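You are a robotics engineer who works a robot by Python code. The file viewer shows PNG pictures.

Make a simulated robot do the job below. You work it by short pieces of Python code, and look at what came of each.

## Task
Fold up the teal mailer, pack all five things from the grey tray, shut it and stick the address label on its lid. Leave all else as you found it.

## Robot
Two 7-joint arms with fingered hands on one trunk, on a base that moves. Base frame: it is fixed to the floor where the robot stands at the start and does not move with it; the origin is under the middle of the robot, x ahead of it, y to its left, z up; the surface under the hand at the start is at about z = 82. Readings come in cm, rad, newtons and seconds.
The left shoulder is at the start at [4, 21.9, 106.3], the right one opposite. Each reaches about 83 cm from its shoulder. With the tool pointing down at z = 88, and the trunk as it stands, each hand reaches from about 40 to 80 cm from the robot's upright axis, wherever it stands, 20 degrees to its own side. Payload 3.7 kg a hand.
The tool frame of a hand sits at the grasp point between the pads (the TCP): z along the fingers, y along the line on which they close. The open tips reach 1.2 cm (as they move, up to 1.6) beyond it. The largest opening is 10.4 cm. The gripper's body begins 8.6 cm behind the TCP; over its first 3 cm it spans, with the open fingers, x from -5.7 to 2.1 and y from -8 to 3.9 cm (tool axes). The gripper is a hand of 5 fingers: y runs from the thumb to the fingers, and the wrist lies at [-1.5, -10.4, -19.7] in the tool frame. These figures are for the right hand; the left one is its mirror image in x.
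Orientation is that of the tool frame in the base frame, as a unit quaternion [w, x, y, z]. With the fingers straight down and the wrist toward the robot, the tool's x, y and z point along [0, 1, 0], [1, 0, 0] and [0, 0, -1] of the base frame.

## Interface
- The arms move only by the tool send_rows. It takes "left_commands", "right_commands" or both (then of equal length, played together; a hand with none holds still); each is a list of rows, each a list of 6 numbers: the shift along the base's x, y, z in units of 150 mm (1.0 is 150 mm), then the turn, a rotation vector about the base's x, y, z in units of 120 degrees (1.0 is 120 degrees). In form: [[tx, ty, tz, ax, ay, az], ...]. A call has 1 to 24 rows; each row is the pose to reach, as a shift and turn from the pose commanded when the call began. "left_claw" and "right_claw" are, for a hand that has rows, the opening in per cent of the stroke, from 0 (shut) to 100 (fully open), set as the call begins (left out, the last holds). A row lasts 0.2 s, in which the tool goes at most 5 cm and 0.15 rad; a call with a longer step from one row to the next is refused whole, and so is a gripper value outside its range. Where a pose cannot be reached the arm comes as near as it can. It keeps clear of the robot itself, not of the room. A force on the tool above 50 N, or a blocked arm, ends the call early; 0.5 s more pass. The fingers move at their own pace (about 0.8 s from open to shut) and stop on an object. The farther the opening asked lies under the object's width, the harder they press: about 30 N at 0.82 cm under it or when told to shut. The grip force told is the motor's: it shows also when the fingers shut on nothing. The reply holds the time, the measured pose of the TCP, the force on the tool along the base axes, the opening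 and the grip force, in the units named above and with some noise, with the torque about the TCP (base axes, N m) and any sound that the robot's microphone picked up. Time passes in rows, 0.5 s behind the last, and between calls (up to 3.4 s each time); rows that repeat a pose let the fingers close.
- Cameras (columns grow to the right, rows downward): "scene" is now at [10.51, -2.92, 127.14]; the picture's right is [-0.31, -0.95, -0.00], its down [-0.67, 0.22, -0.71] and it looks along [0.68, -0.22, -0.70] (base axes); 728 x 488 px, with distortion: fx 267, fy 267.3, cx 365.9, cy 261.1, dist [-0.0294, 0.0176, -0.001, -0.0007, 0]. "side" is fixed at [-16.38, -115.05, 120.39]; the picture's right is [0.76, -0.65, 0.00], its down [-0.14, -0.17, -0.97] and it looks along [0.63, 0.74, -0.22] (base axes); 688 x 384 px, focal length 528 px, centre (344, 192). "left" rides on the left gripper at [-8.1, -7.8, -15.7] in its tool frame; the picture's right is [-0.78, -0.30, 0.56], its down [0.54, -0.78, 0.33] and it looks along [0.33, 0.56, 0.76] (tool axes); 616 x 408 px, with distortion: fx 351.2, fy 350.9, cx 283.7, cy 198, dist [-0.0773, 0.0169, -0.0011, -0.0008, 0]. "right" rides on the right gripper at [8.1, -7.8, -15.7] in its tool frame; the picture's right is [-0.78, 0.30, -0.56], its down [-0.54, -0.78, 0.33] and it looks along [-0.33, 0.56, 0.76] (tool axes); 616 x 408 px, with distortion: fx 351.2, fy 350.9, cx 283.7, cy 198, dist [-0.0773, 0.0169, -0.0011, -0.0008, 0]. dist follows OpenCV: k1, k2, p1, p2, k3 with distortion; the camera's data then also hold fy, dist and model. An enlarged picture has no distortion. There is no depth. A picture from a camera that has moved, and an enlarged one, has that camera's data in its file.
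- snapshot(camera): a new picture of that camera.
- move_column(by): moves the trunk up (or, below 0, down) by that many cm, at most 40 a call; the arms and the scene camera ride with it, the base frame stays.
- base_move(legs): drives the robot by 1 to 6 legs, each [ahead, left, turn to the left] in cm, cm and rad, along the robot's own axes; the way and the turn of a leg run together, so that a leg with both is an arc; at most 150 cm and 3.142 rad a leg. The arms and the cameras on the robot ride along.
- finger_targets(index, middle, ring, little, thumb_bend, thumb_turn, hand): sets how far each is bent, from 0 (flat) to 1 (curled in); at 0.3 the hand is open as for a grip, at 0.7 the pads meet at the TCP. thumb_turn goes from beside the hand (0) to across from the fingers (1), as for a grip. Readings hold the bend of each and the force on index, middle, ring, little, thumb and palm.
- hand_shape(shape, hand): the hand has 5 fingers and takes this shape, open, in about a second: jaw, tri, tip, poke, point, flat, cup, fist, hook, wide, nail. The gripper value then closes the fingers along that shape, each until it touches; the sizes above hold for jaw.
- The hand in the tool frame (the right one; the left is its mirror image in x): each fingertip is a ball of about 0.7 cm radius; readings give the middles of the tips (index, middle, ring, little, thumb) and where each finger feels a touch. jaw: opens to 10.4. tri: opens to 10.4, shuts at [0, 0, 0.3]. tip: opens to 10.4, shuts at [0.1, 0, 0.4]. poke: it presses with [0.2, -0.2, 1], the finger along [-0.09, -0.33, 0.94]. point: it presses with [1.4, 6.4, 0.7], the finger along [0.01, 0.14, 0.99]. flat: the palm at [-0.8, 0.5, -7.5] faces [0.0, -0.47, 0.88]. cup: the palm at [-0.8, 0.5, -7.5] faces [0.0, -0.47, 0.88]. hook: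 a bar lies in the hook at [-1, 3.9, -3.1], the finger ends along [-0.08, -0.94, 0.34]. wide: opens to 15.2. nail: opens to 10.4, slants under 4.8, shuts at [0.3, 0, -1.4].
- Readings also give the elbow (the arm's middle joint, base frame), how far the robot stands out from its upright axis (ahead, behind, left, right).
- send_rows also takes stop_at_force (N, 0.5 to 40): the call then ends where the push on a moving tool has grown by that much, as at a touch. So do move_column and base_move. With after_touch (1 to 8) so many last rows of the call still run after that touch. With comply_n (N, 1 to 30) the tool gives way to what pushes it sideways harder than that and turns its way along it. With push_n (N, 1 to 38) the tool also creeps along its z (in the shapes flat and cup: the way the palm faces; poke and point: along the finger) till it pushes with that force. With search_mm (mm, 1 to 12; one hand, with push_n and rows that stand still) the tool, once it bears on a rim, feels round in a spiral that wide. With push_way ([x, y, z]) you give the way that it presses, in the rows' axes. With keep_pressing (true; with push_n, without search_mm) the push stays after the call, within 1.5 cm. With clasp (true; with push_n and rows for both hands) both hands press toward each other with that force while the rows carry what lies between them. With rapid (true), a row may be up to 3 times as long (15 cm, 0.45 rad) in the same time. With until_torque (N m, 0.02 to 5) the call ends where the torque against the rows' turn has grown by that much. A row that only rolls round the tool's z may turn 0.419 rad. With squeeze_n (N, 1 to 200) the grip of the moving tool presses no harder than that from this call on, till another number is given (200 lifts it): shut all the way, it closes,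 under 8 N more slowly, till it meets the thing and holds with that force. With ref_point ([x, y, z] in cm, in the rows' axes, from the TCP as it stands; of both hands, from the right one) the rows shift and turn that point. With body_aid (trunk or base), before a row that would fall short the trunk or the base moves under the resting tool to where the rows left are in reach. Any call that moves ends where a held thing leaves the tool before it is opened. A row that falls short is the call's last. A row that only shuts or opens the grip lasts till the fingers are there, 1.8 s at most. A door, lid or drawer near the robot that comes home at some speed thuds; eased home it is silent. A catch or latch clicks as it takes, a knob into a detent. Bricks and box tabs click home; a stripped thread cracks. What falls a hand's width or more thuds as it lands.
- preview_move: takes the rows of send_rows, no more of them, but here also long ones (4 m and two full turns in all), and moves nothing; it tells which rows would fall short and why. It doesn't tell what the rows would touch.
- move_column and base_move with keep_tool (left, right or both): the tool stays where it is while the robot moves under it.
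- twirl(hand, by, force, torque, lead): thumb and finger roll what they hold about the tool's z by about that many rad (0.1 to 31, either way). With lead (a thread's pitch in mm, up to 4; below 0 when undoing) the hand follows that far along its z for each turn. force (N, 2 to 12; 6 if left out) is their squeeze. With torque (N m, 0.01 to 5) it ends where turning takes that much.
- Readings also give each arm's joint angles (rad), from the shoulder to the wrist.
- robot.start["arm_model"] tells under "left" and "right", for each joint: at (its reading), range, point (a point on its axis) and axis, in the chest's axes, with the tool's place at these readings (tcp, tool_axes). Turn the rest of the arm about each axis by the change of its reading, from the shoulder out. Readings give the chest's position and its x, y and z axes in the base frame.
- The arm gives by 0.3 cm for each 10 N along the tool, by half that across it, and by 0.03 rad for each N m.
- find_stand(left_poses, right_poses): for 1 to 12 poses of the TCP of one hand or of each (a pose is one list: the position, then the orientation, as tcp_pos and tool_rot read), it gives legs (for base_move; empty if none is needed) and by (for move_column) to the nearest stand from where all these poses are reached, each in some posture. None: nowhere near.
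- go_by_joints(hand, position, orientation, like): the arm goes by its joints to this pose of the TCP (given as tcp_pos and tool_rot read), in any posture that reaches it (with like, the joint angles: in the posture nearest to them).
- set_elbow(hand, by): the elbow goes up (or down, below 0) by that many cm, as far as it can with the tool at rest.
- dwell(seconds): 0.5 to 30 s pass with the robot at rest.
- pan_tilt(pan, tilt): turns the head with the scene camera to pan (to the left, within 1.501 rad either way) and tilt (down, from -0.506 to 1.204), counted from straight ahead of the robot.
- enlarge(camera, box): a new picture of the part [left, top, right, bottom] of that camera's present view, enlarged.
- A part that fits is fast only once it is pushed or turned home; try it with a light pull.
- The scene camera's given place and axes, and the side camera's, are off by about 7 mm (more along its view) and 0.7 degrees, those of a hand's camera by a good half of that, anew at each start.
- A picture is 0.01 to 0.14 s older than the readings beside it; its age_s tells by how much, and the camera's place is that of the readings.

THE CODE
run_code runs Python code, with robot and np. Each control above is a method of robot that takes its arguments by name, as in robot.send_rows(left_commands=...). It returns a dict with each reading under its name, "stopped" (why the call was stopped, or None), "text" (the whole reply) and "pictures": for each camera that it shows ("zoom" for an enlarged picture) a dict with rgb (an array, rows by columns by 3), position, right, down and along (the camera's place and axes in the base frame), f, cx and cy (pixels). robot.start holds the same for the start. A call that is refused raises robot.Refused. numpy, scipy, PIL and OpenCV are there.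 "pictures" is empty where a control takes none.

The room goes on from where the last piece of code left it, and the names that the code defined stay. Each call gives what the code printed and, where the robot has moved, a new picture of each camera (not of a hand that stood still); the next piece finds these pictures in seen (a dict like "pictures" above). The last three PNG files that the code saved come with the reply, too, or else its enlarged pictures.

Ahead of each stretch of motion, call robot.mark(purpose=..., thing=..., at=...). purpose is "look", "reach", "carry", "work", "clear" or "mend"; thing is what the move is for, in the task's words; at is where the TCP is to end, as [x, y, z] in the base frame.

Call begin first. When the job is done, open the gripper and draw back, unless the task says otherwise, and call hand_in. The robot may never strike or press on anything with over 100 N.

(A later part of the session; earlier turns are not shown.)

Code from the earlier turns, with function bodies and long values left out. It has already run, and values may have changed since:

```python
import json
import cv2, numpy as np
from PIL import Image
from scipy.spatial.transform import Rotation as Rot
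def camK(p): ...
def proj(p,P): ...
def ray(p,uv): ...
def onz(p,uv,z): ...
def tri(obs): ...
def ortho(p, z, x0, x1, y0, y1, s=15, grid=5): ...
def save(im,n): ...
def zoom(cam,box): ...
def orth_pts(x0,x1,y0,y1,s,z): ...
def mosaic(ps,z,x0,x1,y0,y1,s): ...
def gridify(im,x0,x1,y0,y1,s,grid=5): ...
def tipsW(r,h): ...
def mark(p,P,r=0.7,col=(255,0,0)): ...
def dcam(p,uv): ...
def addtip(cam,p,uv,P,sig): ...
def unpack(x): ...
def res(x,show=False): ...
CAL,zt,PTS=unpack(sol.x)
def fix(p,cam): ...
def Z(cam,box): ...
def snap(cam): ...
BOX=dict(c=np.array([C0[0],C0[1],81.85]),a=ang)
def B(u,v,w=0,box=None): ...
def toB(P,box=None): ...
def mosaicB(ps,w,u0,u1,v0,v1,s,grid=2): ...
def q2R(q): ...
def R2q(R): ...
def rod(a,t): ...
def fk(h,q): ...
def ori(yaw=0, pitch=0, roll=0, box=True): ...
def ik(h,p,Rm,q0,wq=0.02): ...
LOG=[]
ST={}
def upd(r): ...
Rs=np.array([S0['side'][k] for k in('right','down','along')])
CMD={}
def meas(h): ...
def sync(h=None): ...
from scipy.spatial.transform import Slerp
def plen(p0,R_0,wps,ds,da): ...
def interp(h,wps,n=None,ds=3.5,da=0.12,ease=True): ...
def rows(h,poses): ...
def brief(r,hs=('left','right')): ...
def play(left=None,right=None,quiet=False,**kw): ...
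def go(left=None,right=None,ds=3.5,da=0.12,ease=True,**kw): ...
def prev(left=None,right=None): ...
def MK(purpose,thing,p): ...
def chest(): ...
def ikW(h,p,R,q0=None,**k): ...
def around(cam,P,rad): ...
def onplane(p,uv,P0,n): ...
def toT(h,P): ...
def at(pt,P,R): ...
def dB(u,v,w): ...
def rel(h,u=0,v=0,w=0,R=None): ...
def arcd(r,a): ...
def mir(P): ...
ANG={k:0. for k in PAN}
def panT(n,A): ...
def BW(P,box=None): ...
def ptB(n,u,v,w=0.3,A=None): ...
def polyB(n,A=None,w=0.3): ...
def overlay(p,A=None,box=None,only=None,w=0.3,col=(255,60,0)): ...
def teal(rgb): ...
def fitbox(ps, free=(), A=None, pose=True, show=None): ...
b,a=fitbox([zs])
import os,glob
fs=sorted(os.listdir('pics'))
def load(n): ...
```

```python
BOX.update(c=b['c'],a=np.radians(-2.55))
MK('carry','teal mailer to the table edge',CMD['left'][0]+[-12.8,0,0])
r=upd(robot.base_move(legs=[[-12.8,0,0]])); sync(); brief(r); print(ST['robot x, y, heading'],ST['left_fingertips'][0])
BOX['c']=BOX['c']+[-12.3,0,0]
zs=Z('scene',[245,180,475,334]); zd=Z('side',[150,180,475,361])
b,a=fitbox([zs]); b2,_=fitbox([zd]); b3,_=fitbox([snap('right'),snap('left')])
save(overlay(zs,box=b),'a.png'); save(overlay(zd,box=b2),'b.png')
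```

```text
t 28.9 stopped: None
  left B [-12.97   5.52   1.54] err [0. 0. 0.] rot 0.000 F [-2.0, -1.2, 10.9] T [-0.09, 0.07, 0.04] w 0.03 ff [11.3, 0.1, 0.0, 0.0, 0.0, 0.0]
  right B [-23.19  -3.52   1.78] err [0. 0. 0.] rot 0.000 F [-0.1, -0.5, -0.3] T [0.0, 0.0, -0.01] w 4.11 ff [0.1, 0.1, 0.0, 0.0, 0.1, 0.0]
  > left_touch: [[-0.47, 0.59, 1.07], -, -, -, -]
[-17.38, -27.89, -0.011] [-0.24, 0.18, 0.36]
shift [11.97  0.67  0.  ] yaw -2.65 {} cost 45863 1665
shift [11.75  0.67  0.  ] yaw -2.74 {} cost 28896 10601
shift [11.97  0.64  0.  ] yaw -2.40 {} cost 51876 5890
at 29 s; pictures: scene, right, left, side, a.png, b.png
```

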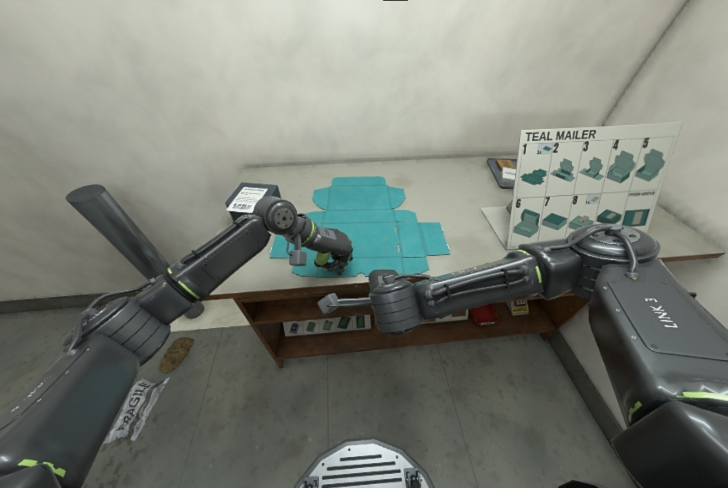

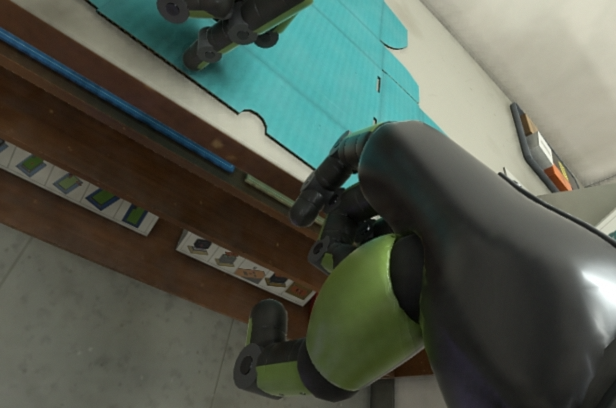

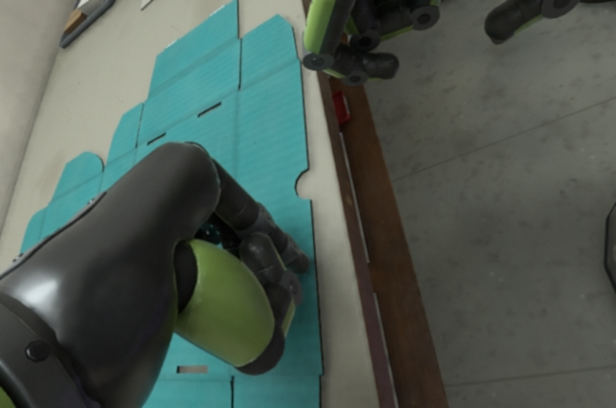

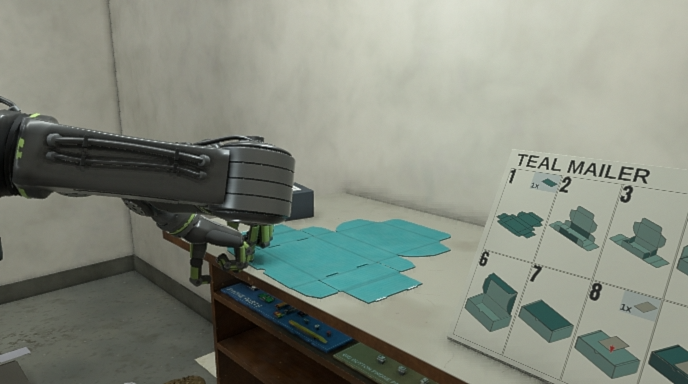

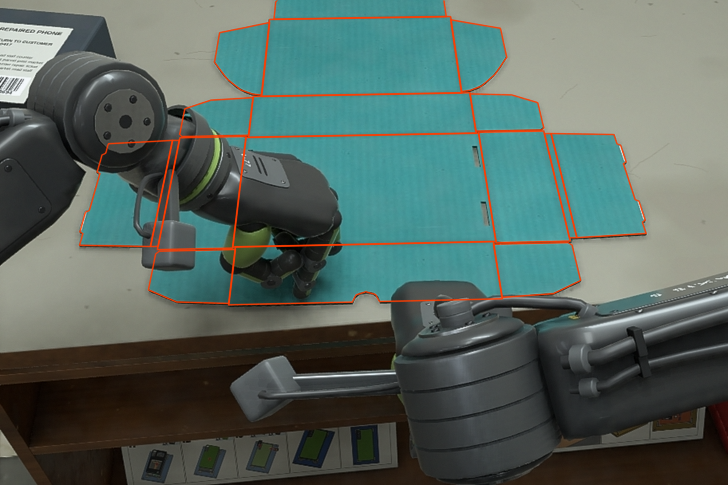

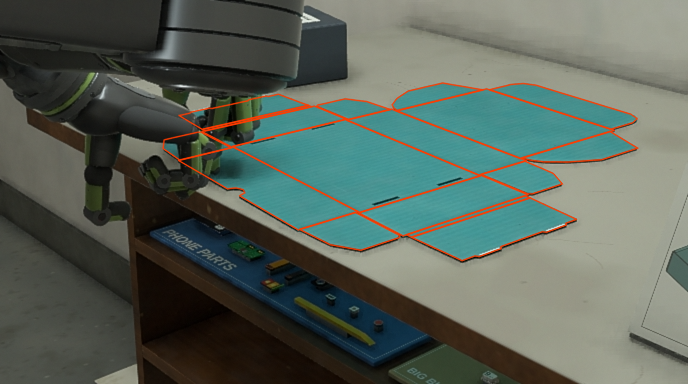

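```python
def sidefix(bs,bd):
    # move the side camera's calibration so that it agrees with the robot's cameras
    CAL['side']=(CAL['side'][0]+Rs@(bs['c']-bd['c']),CAL['side'][1])
sidefix(b,b2); BOX.update(c=b['c'],a=np.radians(-2.6))
Lh=(B(-11,13,6),ori(-80)); Rd=(B(0,-4,2.2),ori(40))
MK('mend','teal mailer',Rd[0])
go(left=[rel('left',0,1,3),Lh],right=[(B(-19,-4,4.5),ori(8,3)),(B(-4,-4,4.5),ori(35)),Rd],right_claw=100)
upd(robot.hand_shape(shape='nail',hand='left'))
r=play(right=[CMD['right']]*6,push_n=10,push_way=[0,0,-1])
print(toB(tipsW(ST,'right')[[0,4]]),ST['right_fingertips'])
```

```text
t 31.6 stopped: None
  left B [-10.8   12.81   5.98] err [ 0.2  -0.19 -0.02] rot 0.001 F [0.0, 0.3, -0.2] T [-0.02, -0.03, -0.03] w 0.03 ff [0.1, 0.0, 0.1, 0.0, 0.1, 0.1]
  right B [ 0.05 -4.24  2.2 ] err [ 0.05 -0.24  0.  ] rot 0.004 F [0.3, -0.1, 1.2] T [0.01, 0.04, 0.01] w 9.72 ff [0.0, 0.1, 0.1, 0.1, 0.0, 0.0]
  > left joints allow a turn about the tool's z of: [1.047, -3.665]
  > right joints allow a turn about the tool's z of: [1.745, -0.524]
t 34.6 stopped: None
  right B [ 0.13 -4.12  1.01] err [ 0.13 -0.12 -1.19] rot 0.006 F [-0.8, -0.7, 8.4] T [-0.14, 0.06, 0.03] w 9.04 ff [3.4, 0.1, 0.0, 0.0, 5.3, 0.0]
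  > left_mean force: [0.02, -0.24, -0.31]
  > right_mean force: [-0.24, -0.29, 4.61]
  > right_touch: [[0.14, 6.11, 0.71], -, -, -, [-0.06, -6.12, 0.74]]
  > right joints allow a turn about the tool's z of: [1.571, -0.524]
[[ 4.69 -0.33  0.84]
 [-4.44 -7.89  0.88]] [[0.0, 5.93, 0.2], [-0.84, -0.31, -4.68], [-2.46, -0.79, -5.58], [-3.58, -0.7, -6.23], [0.03, -5.92, 0.1]]
at 35 s; pictures: scene, right, left, side
```

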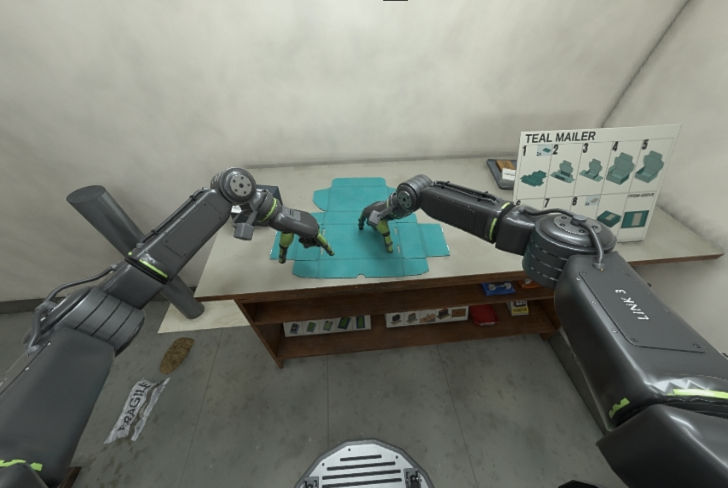

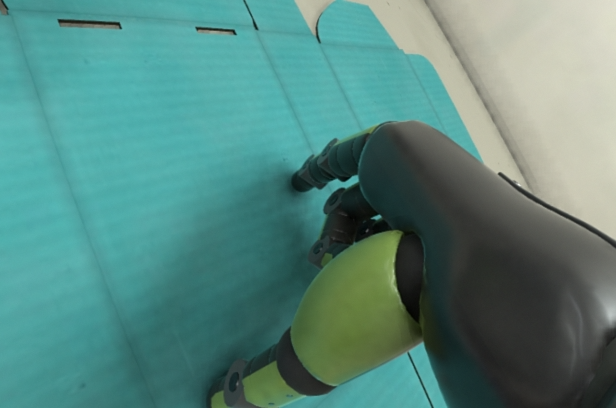

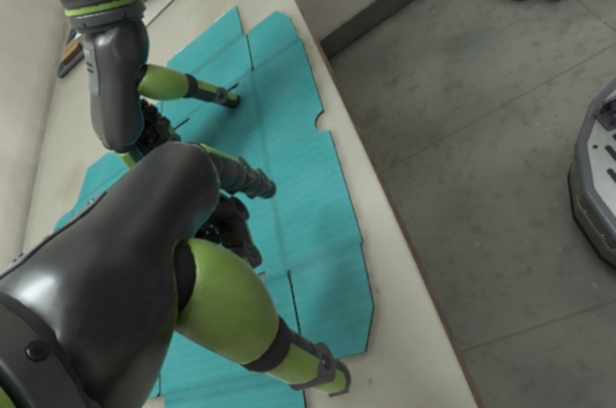

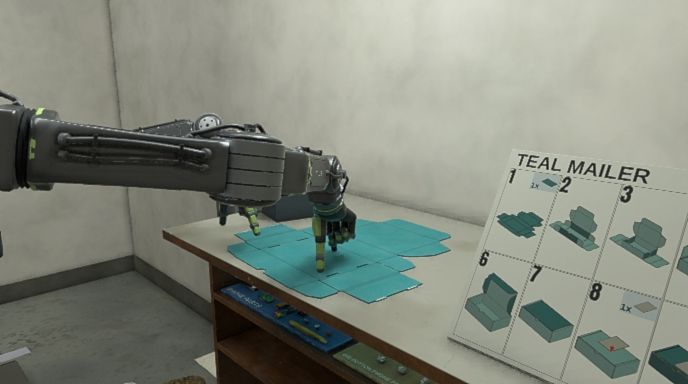

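```python
def carry(h,b0,b1):
    p,R=CMD[h]; q=toB(p,b0); return (BW(q,b1)[0],Rot.from_euler('z',b1['a']-b0['a'])*R)
b1=dict(c=np.array([36.4,BOX['c'][1],81.85]),a=np.radians(2.3))
tg=carry('right',BOX,b1)
MK('carry','teal mailer to the table edge',tg[0])
r=go(right=[tg],ds=1.3,push_n=9,push_way=[0,0,-1])
BOX.update(b1)
zs=Z('scene',[235,170,485,337]); zd=Z('side',[130,190,420,352])
b,a=fitbox([zs]); b2,_=fitbox([zd]); b3,_=fitbox([snap('right'),snap('left')])
save(overlay(zs,box=b),'a.png'); save(overlay(zd,box=b),'b.png')
```

```text
t 38.0 stopped: None
  right B [-11.56  -4.7    1.35] err [ 0.16 -0.05  0.34] rot 0.004 F [3.4, 0.5, 11.3] T [-0.02, -0.01, 0.1] w 8.59 ff [4.8, 0.0, 0.0, 0.0, 5.1, 0.0]
  > right_touch: [[0.29, 5.67, 0.93], -, -, -, [-0.39, -5.92, 0.87]]
  > right joints allow a turn about the tool's z of: [2.967, -1.745]
shift [ 9.65 -0.07  0.  ] yaw -2.25 {} cost 26951 2456
shift [ 9.91 -0.15  0.  ] yaw -1.30 {} cost 33023 13813
shift [ 9.76 -0.3   0.  ] yaw -1.24 {} cost 89127 7160
at 41 s; pictures: scene, right, side, a.png, b.png
```

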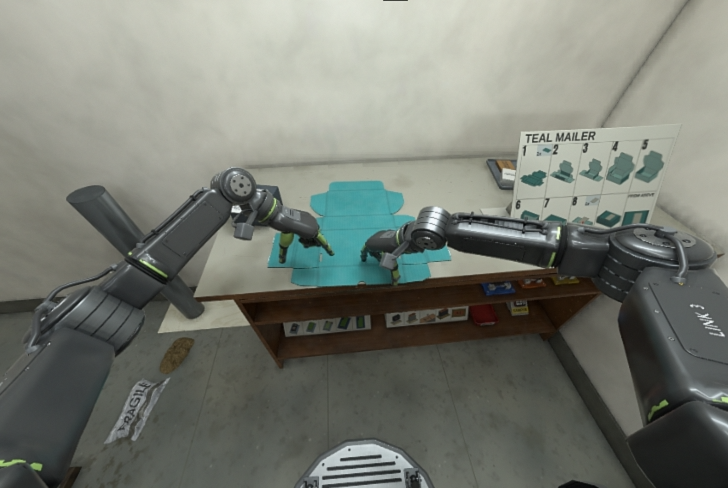

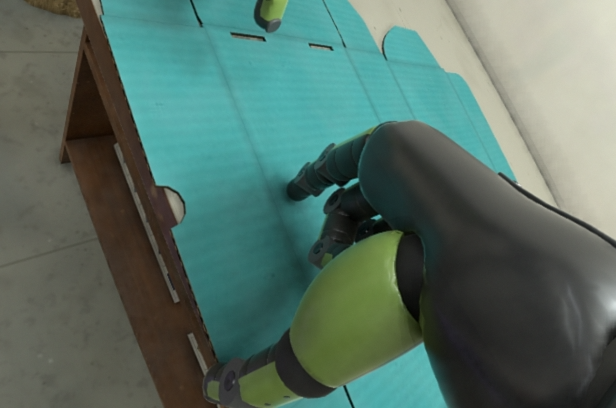

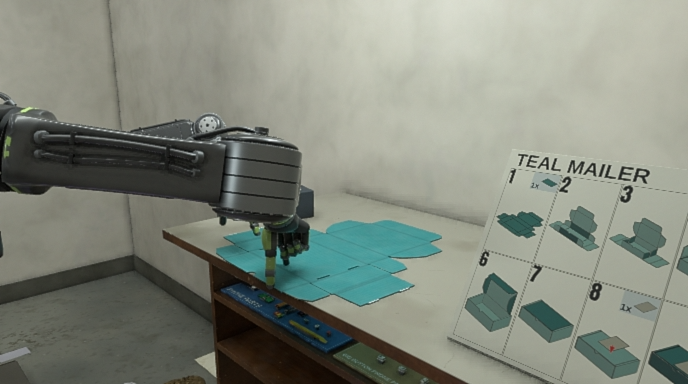

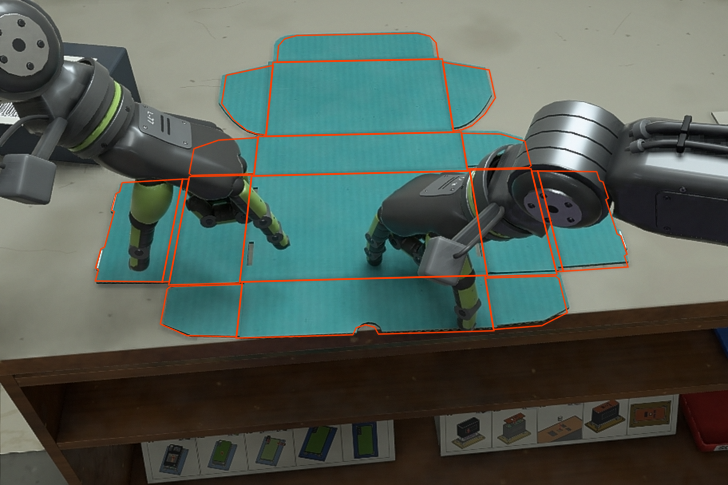

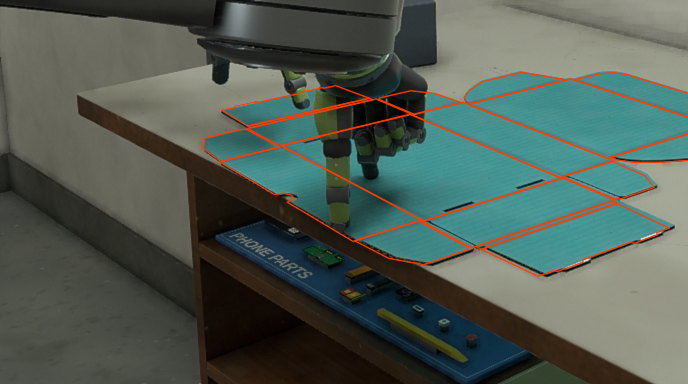

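```python
BOX.update(c=(b['c']+b2['c']+b3['c'])/3,a=np.radians(-1.4))
b,a=fitbox([zs]); 
zr=[snap('right'),Z('right',[40,0,340,200]),Z('right',[90,205,390,405])]
save(mosaicB(zr,0.3,-17,-3,-14,14,36,1),'a.png')
save(mosaicB([Z('scene',[270,240,390,320]),Z('scene',[350,240,470,320])],0.0,-18,-2,-27,27,20,2),'b.png')
```

```text
shift [0.1  0.04 0.  ] yaw -1.18 {} cost 1469 1120
at 45 s; pictures: a.png, b.png
```

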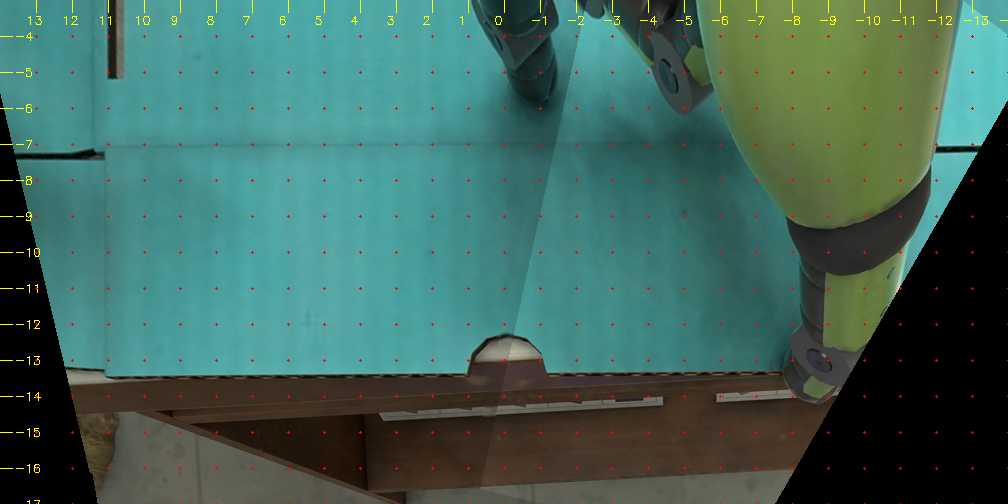

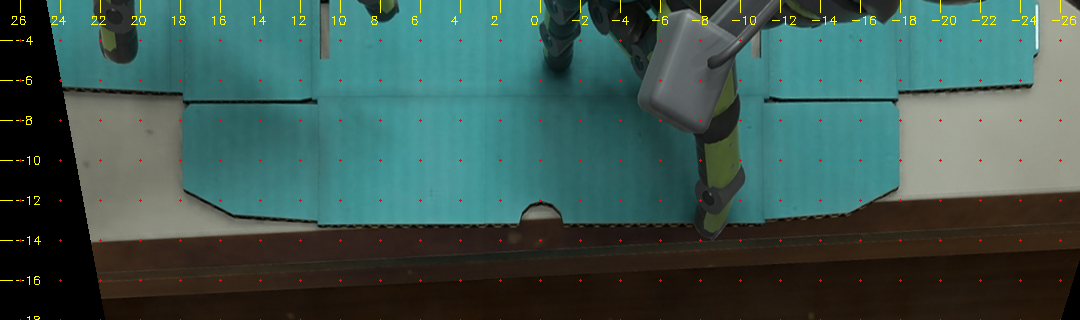

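```python
BOX.update(c=b['c'],a=np.radians(-1.2))
TH=np.array([0.12,-2.8,-1.5])
Rf=ori(5,24)
pre=at(TH,B(-15.2,-9.2,2.2),Rf)
MK('reach','front wall of the mailer',pre[0])
go(left=[(B(-8.8,5,5),ori(-80))],right=[rel('right',-0.5,-1,2.2),pre],ds=2.5,right_claw=40,quiet=True)
MK('reach','teal mailer',B(1.2,5,5))
r=upd(robot.base_move(legs=[[10,0,0]],keep_tool='right')); sync(); brief(r)
zs=Z('scene',[235,180,485,347]); b,a=fitbox([zs]); b3,_=fitbox([snap('right'),snap('left')])
save(overlay(zs,box=b),'a.png')
prev(right=[at(TH,B(-15,-9.2,-1.1),Rf),at(TH,B(-13.4,-9.2,-1.1),Rf),at(TH,B(-11,-9.2,3),Rf),at(TH,B(-4,-9.2,5.5),Rf)])
```

```text
t 51.3 stopped: None
  left B [1.23 5.05 4.95] err [0. 0. 0.] rot 0.000 F [0.2, -0.2, 0.0] T [-0.01, 0.01, 0.02] w 9.22 ff [0.0, 0.0, 0.0, 0.0, 0.0, 0.1]
  right B [-12.36  -9.42   1.28] err [0. 0. 0.] rot 0.000 F [-0.1, 0.7, 1.0] T [0.0, 0.03, -0.01] w 4.09 ff [0.0, 0.0, 0.0, 0.0, 0.0, 0.0]
shift [-0.03 -0.03  0.  ] yaw -1.23 {} cost 1807 1601
shift [-0.11 -0.22  0.  ] yaw -0.73 {} cost 9099 8742
every row is in reach
right fingertips at the last pose, as now bent (base frame): [[47.1, -39.8, 89.6], [43.0, -41.1, 91.4], [42.5, -42.7, 91.9], [42.2, -43.9, 92.5], [41.9, -40.2, 87.3]]
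at 54 s; pictures: scene, right, left, side, a.png
```

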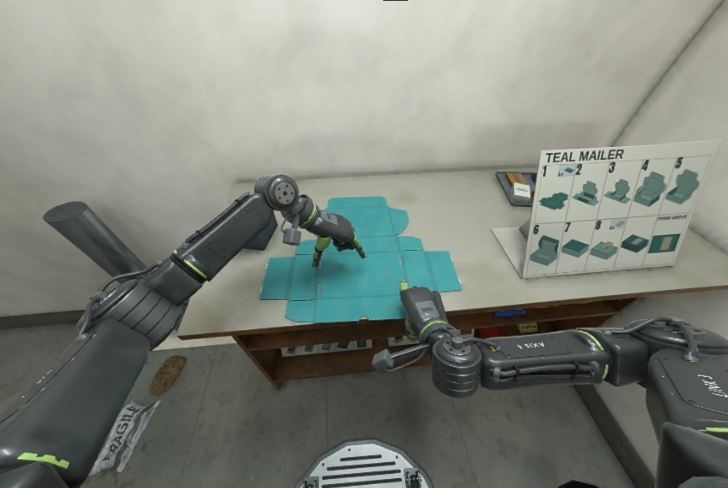

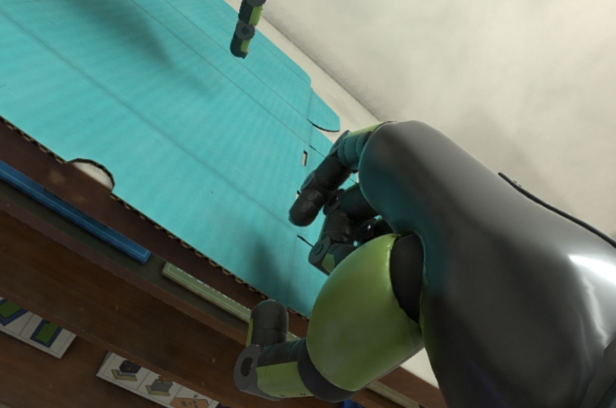

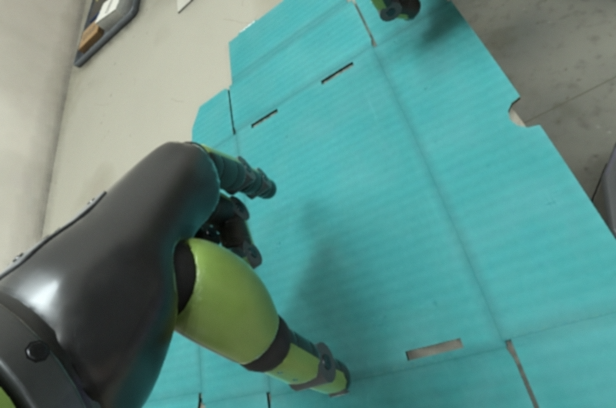

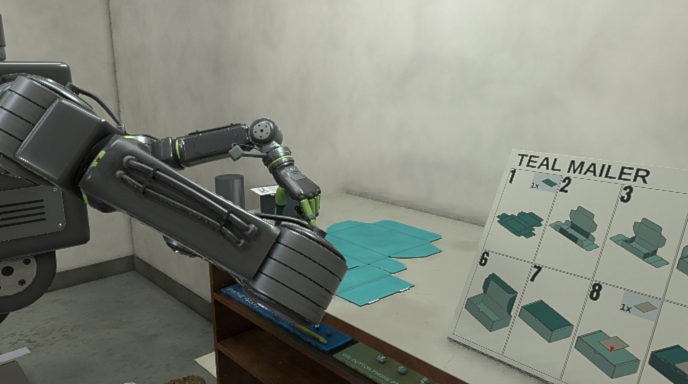

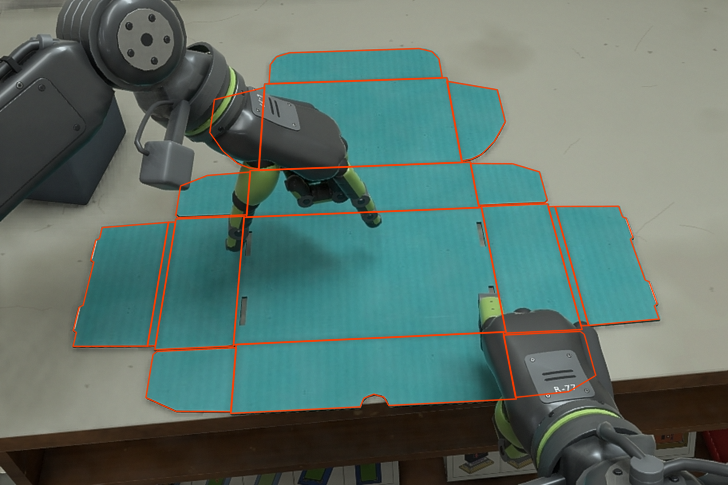

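```python
BOX.update(c=b['c'])
Rf=ori(5,28)
MK('reach','front wall of the mailer',at(TH,B(-13.5,-9.2,-0.95),Rf)[0])
go(left=[(B(0.5,3,1.6),ori(-85))],right=[at(TH,B(-14.9,-9.2,0.3),Rf),at(TH,B(-14.6,-9.2,-0.95),Rf)],ds=1.0,quiet=True)
MK('work','hold the mailer down',B(0.5,3,1.0))
r=play(left=[CMD['left']]*4,push_n=20,push_way=[0,0,-1],keep_pressing=True)
MK('reach','front wall of the mailer',at(TH,B(-13.3,-9.2,-0.95),Rf)[0])
r=go(right=[at(TH,B(-13.0,-9.2,-0.95),Rf)],ds=0.3,ease=False,stop_at_force=2)
print(toB(tipsW(ST,'right')[[0,4]]),ST['left_ft_force'])
zb=around('right',tipsW(ST,'right')[4],3); save(zb['rgb'],'b.png')
```

```text
t 57.9 stopped: None
  left B [0.53 2.68 1.09] err [ 0.03 -0.32 -0.51] rot 0.013 F [-0.6, 0.8, 18.3] T [0.13, 0.04, 0.05] w 9.35 ff [8.2, 0.1, 0.0, 0.0, 10.1, 0.0]
  > left_mean force: [-0.77, 0.54, 12.7]
  > left_still pressing with: 20
  > left_touch: [[-0.2, 6.11, 0.72], -, -, -, [0.01, -6.11, 0.57]]
  > right_mean force: [0.03, -0.09, 0.09]
  > left joints allow a turn about the tool's z of: [0.698, -3.142]
t 60.1 stopped: stopped in row 6 (right hand): the force on the tool changed by as much as was asked; the commanded pose now lies on the row's line, as far along as the tool got
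  right B [-10.05  -8.95  -0.94] err [-0.22  0.09  0.02] rot 0.004 F [-1.1, 0.1, -0.2] T [-0.02, 0.04, -0.02] w 4.1 ff [0.1, 0.1, 0.1, 0.0, 1.8, 0.0]
  > left_still pressing with: 20
  > left_touch: [[-0.23, 5.94, 0.77], -, -, -, [0.0, -6.16, 0.58]]
  > right_touch: [-, -, -, -, [-0.29, -2.24, -0.71]]
  > right joints allow a turn about the tool's z of: [1.571, -1.571]
  > stopped in row 6 (right hand): the force on the tool changed by as much as was asked; the commanded pose now lies on the row's line, as far along as the tool got
[[ -8.28  -8.71   1.61]
 [-13.26  -9.21  -1.05]] [-0.3, 0.1, 19.7]
at 61 s; pictures: scene, right, left, side, b.png
```

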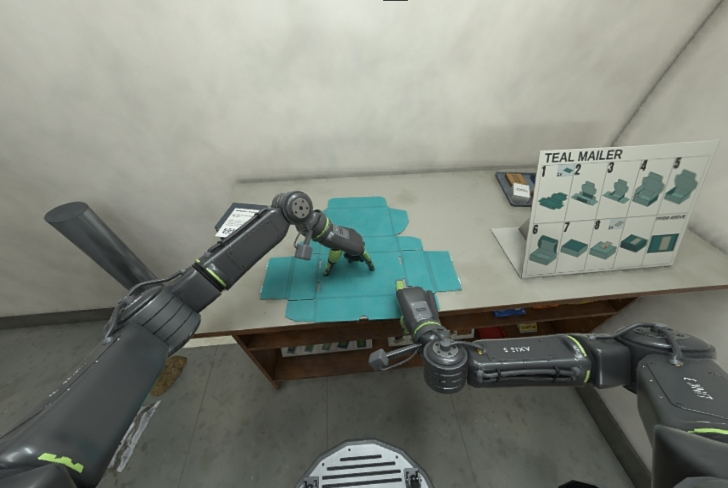

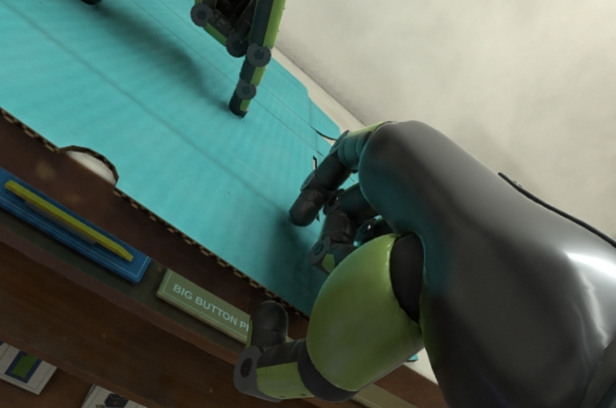

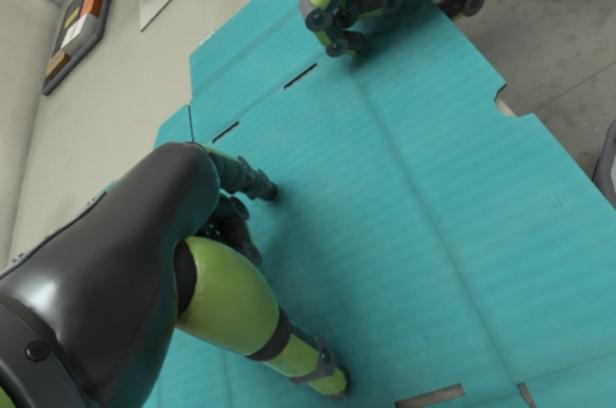

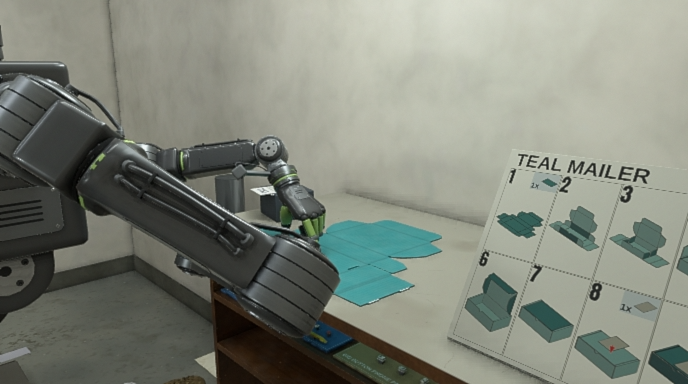

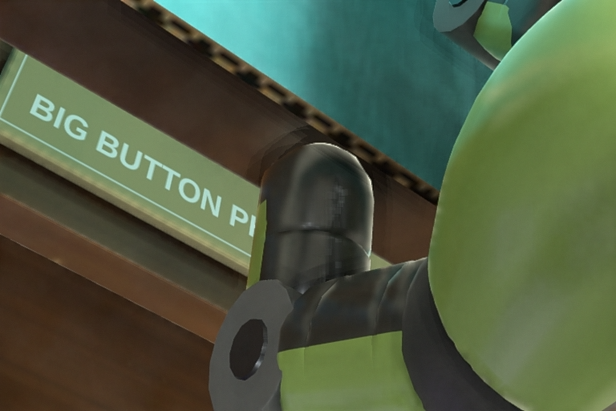

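```python
def fw(a,rho,v=-9.2,off=0.85):
    a=np.radians(a); return B(-7.15-rho*np.cos(a)-off*np.sin(a),v,0.15+rho*np.sin(a)-off*np.cos(a))
ps=[at(TH,fw(a,rho),Rf) for a,rho in((0,6.15),(4,6.15),(9,6.1),(15,6.0),(22,5.7),(30,5.45),(38,5.3),(45,5.3))]
MK('work','front wall of the mailer',ps[-1][0])
r=play(right=ps)
print(toB(tipsW(ST,'right')[[0,4]]),ST['left_ft_force'])
ANG['front']=45
zl=snap('left'); save(overlay(zl),'a.png')
```

```text
t 63.5 stopped: None
  right B [-8.56 -9.2   3.31] err [-0.24 -0.16  0.02] rot 0.004 F [-4.6, -1.7, -3.4] T [0.01, -0.11, 0.04] w 4.2 ff [0.0, 0.1, 0.1, 0.1, 5.2, 0.0]
  > left_still pressing with: 20
  > left_touch: [[-0.14, 6.13, 0.76], -, -, -, [-0.07, -6.02, 0.61]]
  > right_touch: [-, -, -, -, [0.23, -2.32, -1.75]]
  > right joints allow a turn about the tool's z of: [1.396, -1.571]
[[ -6.8   -8.97   5.87]
 [-11.76  -9.22   3.43]] [0.6, 0.6, 19.5]
at 64 s; pictures: scene, right, left, side, a.png
```

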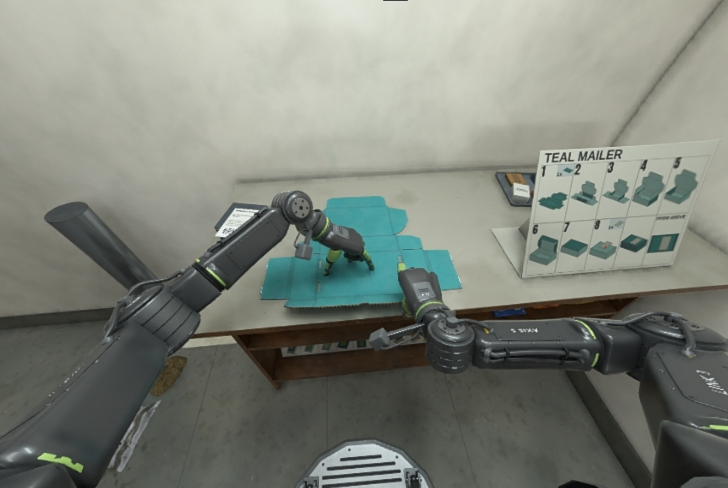

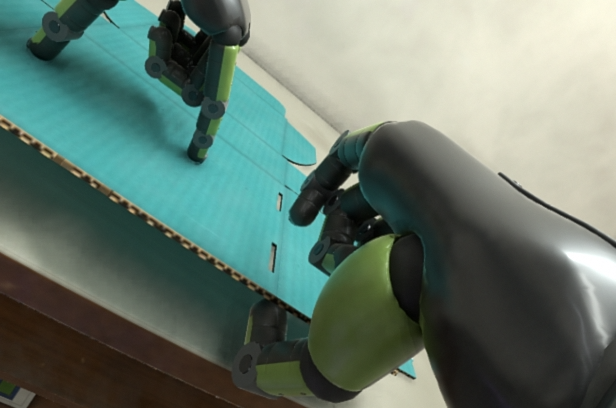

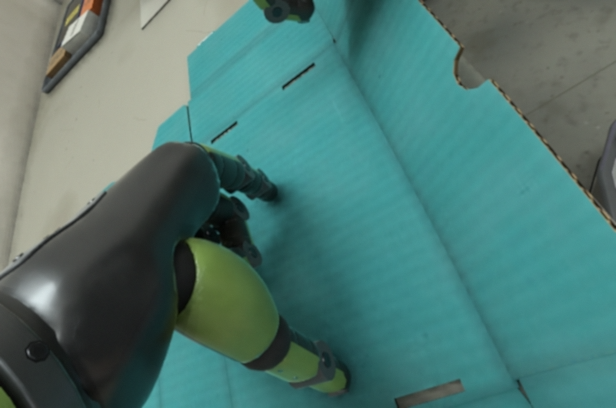

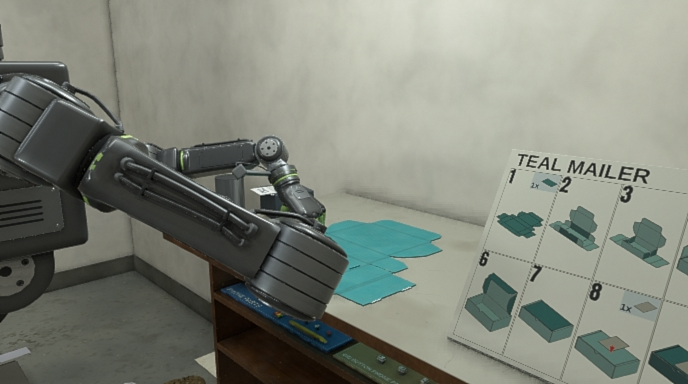

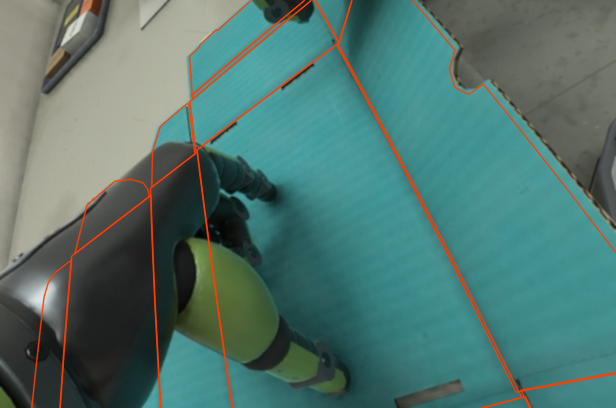

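```python
b,a=fitbox([Z('scene',[235,180,485,347]),zl],free=['front']); BOX.update(b); ANG.update(a)
MK('work','hold the mailer down',CMD['left'][0])
play(left=[CMD['left']]*2,push_n=28,push_way=[0,0,-1],keep_pressing=True,quiet=True)
v0=toB(tipsW(ST,'right')[4])[1]
al=[52,60,68,76,84,92,100,106]
ps=[at(TH,fw(a,5.3,v0+(-7.3-v0)*(i+1)/len(al)),ori(4-12*(i+1)/len(al),28-6*(i+1)/len(al))) for i,a in enumerate(al)]
MK('work','front wall of the mailer',ps[-1][0])
r=play(right=ps)
print(toB(tipsW(ST,'right')[[0,4]]),ST['left_ft_force'])
ANG['front']=103
zl=snap('left'); zs=Z('scene',[235,180,485,347]); b,a=fitbox([zs,zl],free=['front']); save(overlay(zl,a,b),'a.png'); save(overlay(zs,a,b),'b.png')
```

```text
shift [ 0.09 -0.14  0.  ] yaw -0.37 {'front': np.float64(40.2)} cost 7705 3018
t 69.3 stopped: None
  right B [-3.53 -7.86  5.3 ] err [-0.13 -0.01  0.16] rot 0.004 F [-4.6, 0.5, -1.0] T [0.02, -0.03, 0.06] w 4.22 ff [0.0, 0.0, 0.1, 0.0, 4.0, 0.1]
  > left_still pressing with: 28
  > left_touch: [[-0.2, 6.04, 0.84], -, -, -, [-0.23, -6.48, 0.68]]
  > right_touch: [-, -, -, -, [0.23, -2.31, -0.86]]
  > right joints allow a turn about the tool's z of: [0.524, -4.712]
[[-1.49 -8.06  7.65]
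 [-6.69 -7.04  5.65]] [0.1, -0.1, 26.6]
shift [-0.02  0.04  0.  ] yaw -0.50 {'front': np.float64(103.1)} cost 5234 5023
at 70 s; pictures: scene, right, side, a.png, b.png
```

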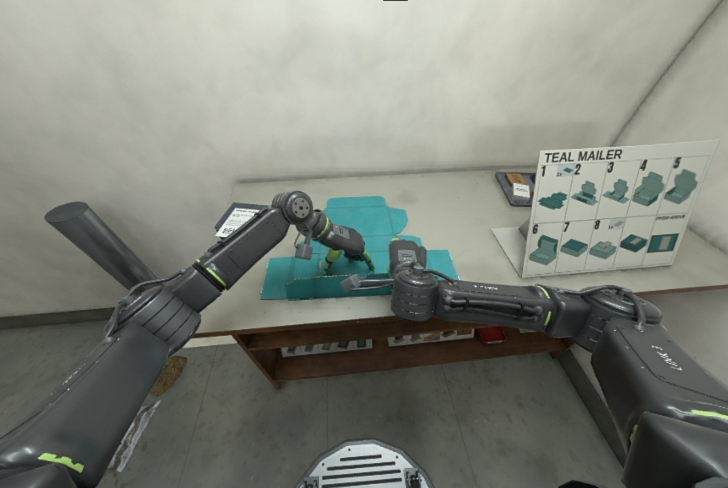

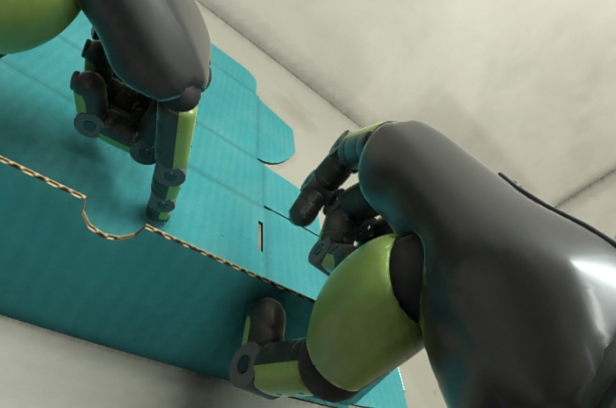

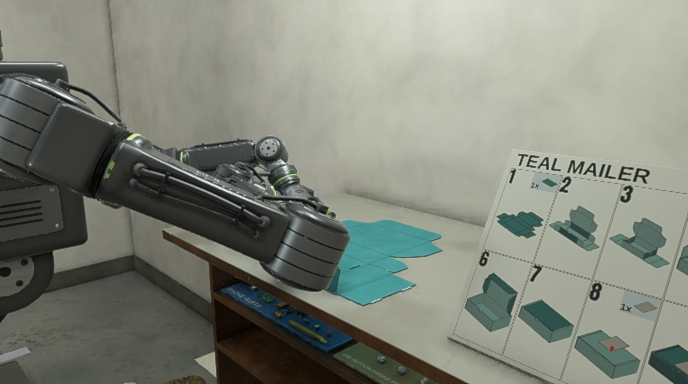

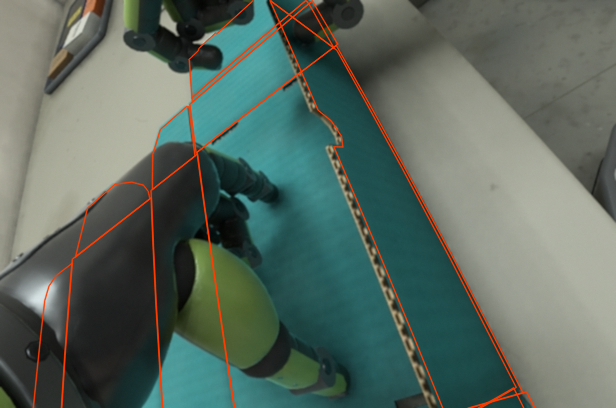

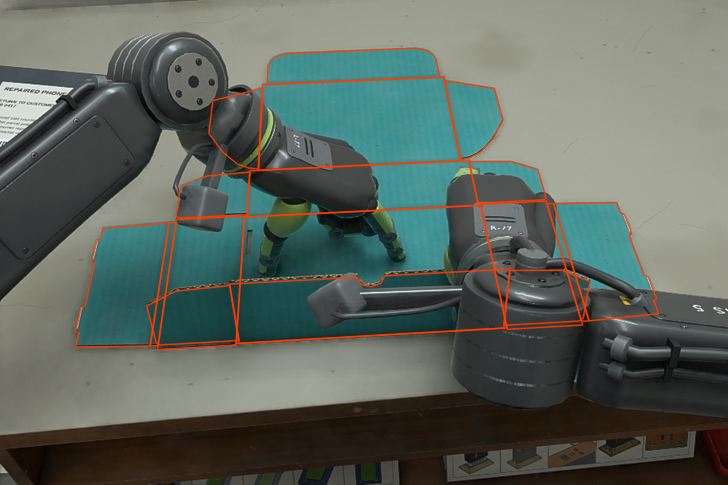

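```python
BOX.update(b); Rf=CMD['right'][1]
ps=[at(TH,fw(a,5.3,-7.3),Rf) for a in (100,92,84,78)]
MK('clear','front wall of the mailer',ps[-1][0])
r=play(right=ps)
def angle_from(p,uv,n,pt,A=None,w=0.15,lo=-30,hi=190):
    # hinge angle of panel n for which the flat-blank line/point pt (u,v or two of them) meets pixel uv
    A=dict(ANG if A is None else A); c,v=ray(p,uv); v=v[0]; best=[]
    for t in np.arange(lo,hi,0.25):
        A[n]=t; P=BW([ptB(n,*q,w,A) for q in pt])
        if len(P)==1: d=np.linalg.norm(np.cross(P[0]-c,v))
        else: nn=np.cross(P[1]-P[0],v); d=abs((P[0]-c)@nn)/np.linalg.norm(nn)
        best.append((d,t))
    d=np.array(best); m=[(round(d[i,1],1),round(d[i,0],2)) for i in range(1,len(d)-1) if d[i,0]<=d[i-1,0] and d[i,0]<d[i+1,0]]
    return [(float(x),float(y)) for x,y in m]
print(angle_from(zl,(388,297),'front',[(-13.44,0),(-13.44,5)]))
zl2=snap('left'); save(zl2['rgb'],'a.png')
```

```text
t 72.3 stopped: None
  right B [-5.93 -7.85  4.88] err [0.04 0.   0.06] rot 0.002 F [-1.7, -0.9, 0.3] T [0.0, 0.01, 0.03] w 4.13 ff [0.1, 0.0, 0.0, 0.0, 1.8, 0.1]
  > left_still pressing with: 28
  > left_touch: [[-0.3, 5.97, 0.79], -, -, -, [-0.19, -6.49, 0.77]]
  > right_touch: [-, -, -, -, [0.29, -2.16, -1.29]]
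  > right joints allow a turn about the tool's z of: [1.047, -4.887]
[(107.2, 0.0)]
at 73 s; pictures: scene, right, side, a.png
```

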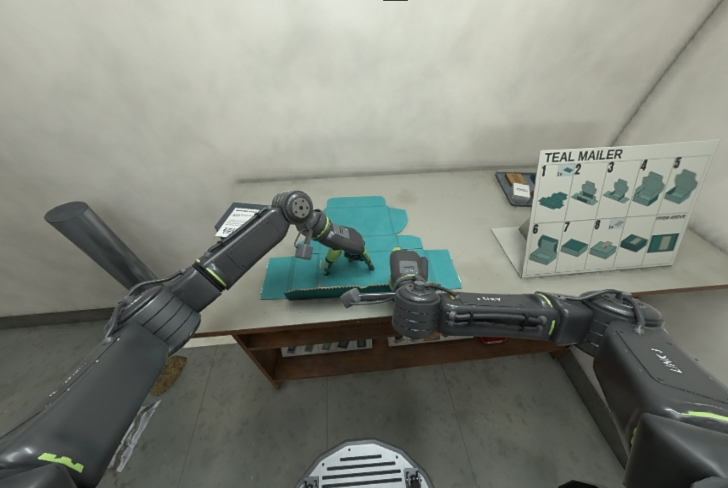

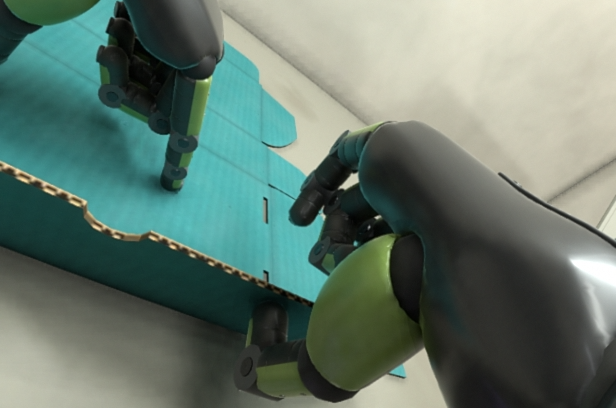

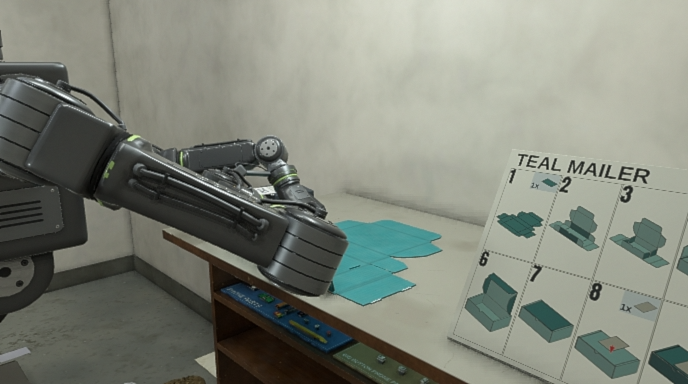

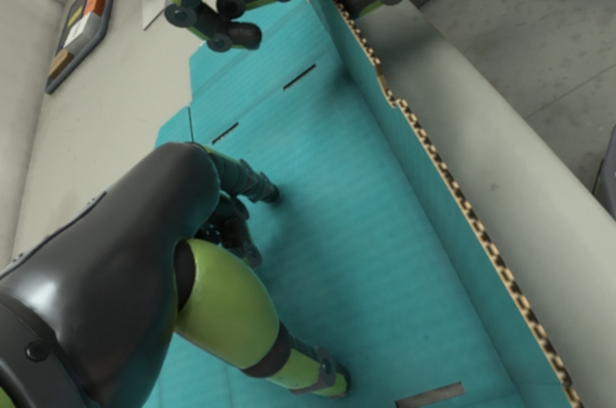

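```python
print(angle_from(zl2,(490,249),'front',[(-13.44,0),(-13.44,5)]))
Rf2=ori(-10,16)
al=[88,100,112,123,133,140,144]
sl=Slerp([0,1],Rot.concatenate([Rf,Rf2]))
ps=[at(TH,fw(a,5.2,-7.5,0.95),sl((i+1)/len(al))) for i,a in enumerate(al)]
MK('work','front wall of the mailer',ps[-1][0])
r=play(right=ps)
zl=snap('left'); save(zl['rgb'],'a.png')
ps=[at(TH,fw(a,5.3,-7.5,0.95),Rf2) for a in (134,120,106,94,86)]
MK('clear','front wall of the mailer',ps[-1][0])
r=play(right=ps)
zl2=snap('left'); save(zl2['rgb'],'b.png')
```

```text
[(76.8, 0.01)]
t 75.5 stopped: None
  right B [-0.79 -8.07  3.67] err [-0.33  0.09  0.37] rot 0.003 F [-13.3, -1.6, 8.4] T [0.06, 0.18, 0.05] w 4.15 ff [0.0, 0.0, 0.0, 0.1, 14.5, 0.1]
  > left_still pressing with: 28
  > left_touch: [[-0.26, 6.01, 0.82], -, -, -, [-0.17, -6.51, 0.68]]
  > right_touch: [-, -, -, -, [-0.15, -2.42, -0.69]]
  > right joints allow a turn about the tool's z of: [0.698, -4.189]
t 77.4 stopped: None
  right B [-5.29 -8.19  4.76] err [ 0.14 -0.03  0.06] rot 0.004 F [0.2, -0.6, -0.4] T [-0.01, -0.01, 0.01] w 4.14 ff [0.0, 0.0, 0.1, 0.0, 0.5, 0.1]
  > left_still pressing with: 28
  > left_touch: [[-0.35, 5.91, 0.77], -, -, -, [-0.38, -6.6, 0.71]]
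  > right_touch: [-, -, -, -, [0.32, -2.2, -1.45]]
  > right joints allow a turn about the tool's z of: [1.222, -4.538]
at 78 s; pictures: scene, right, side, a.png, b.png
```

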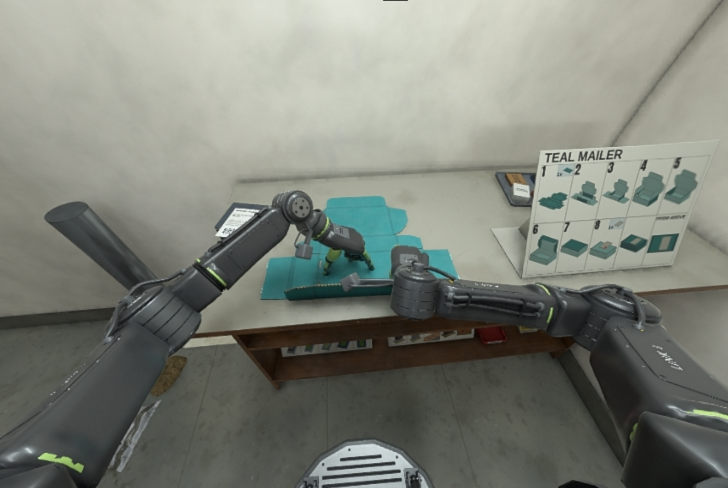

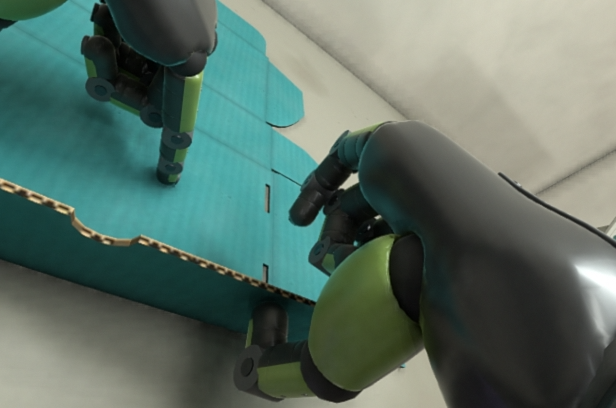

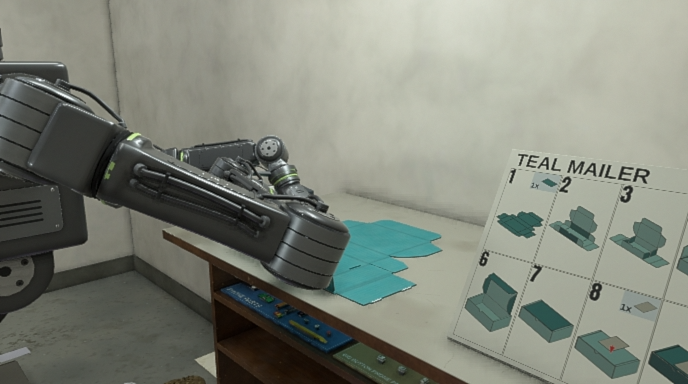

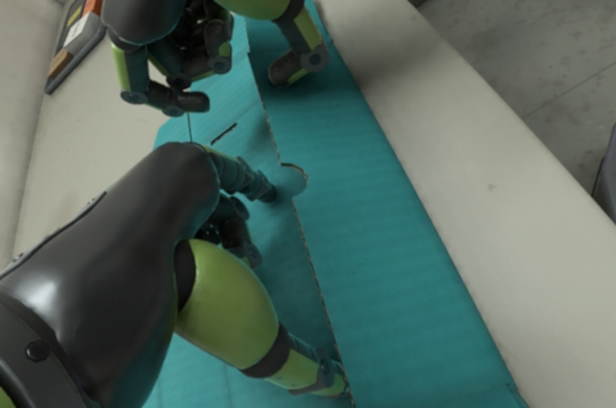

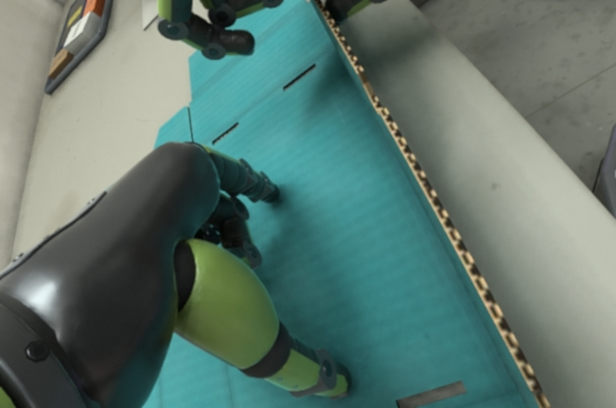

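```python
ANG['front']=84
zs=Z('scene',[235,180,485,347]); b,a=fitbox([zs]); BOX.update(b)
print(angle_from(zl,(321,290),'front',[(-13.44,0),(-13.44,5)],w=0.1))
print(angle_from(zl2,(462,248),'front',[(-13.44,0),(-13.44,5)]))
save(overlay(zl2),'a.png'); save(overlay(zs),'b.png')
r=robot.enlarge(camera='scene',box=[490,155,570,220])
save(r['pictures']['zoom']['rgb'],'c.png')
```

```text
shift [ 0.16 -0.02  0.  ] yaw -0.53 {} cost 1846 1576
[(137.5, 0.0), (171.8, 0.0)]
[(81.5, 0.0)]
at 81 s; pictures: a.png, b.png, c.png
```

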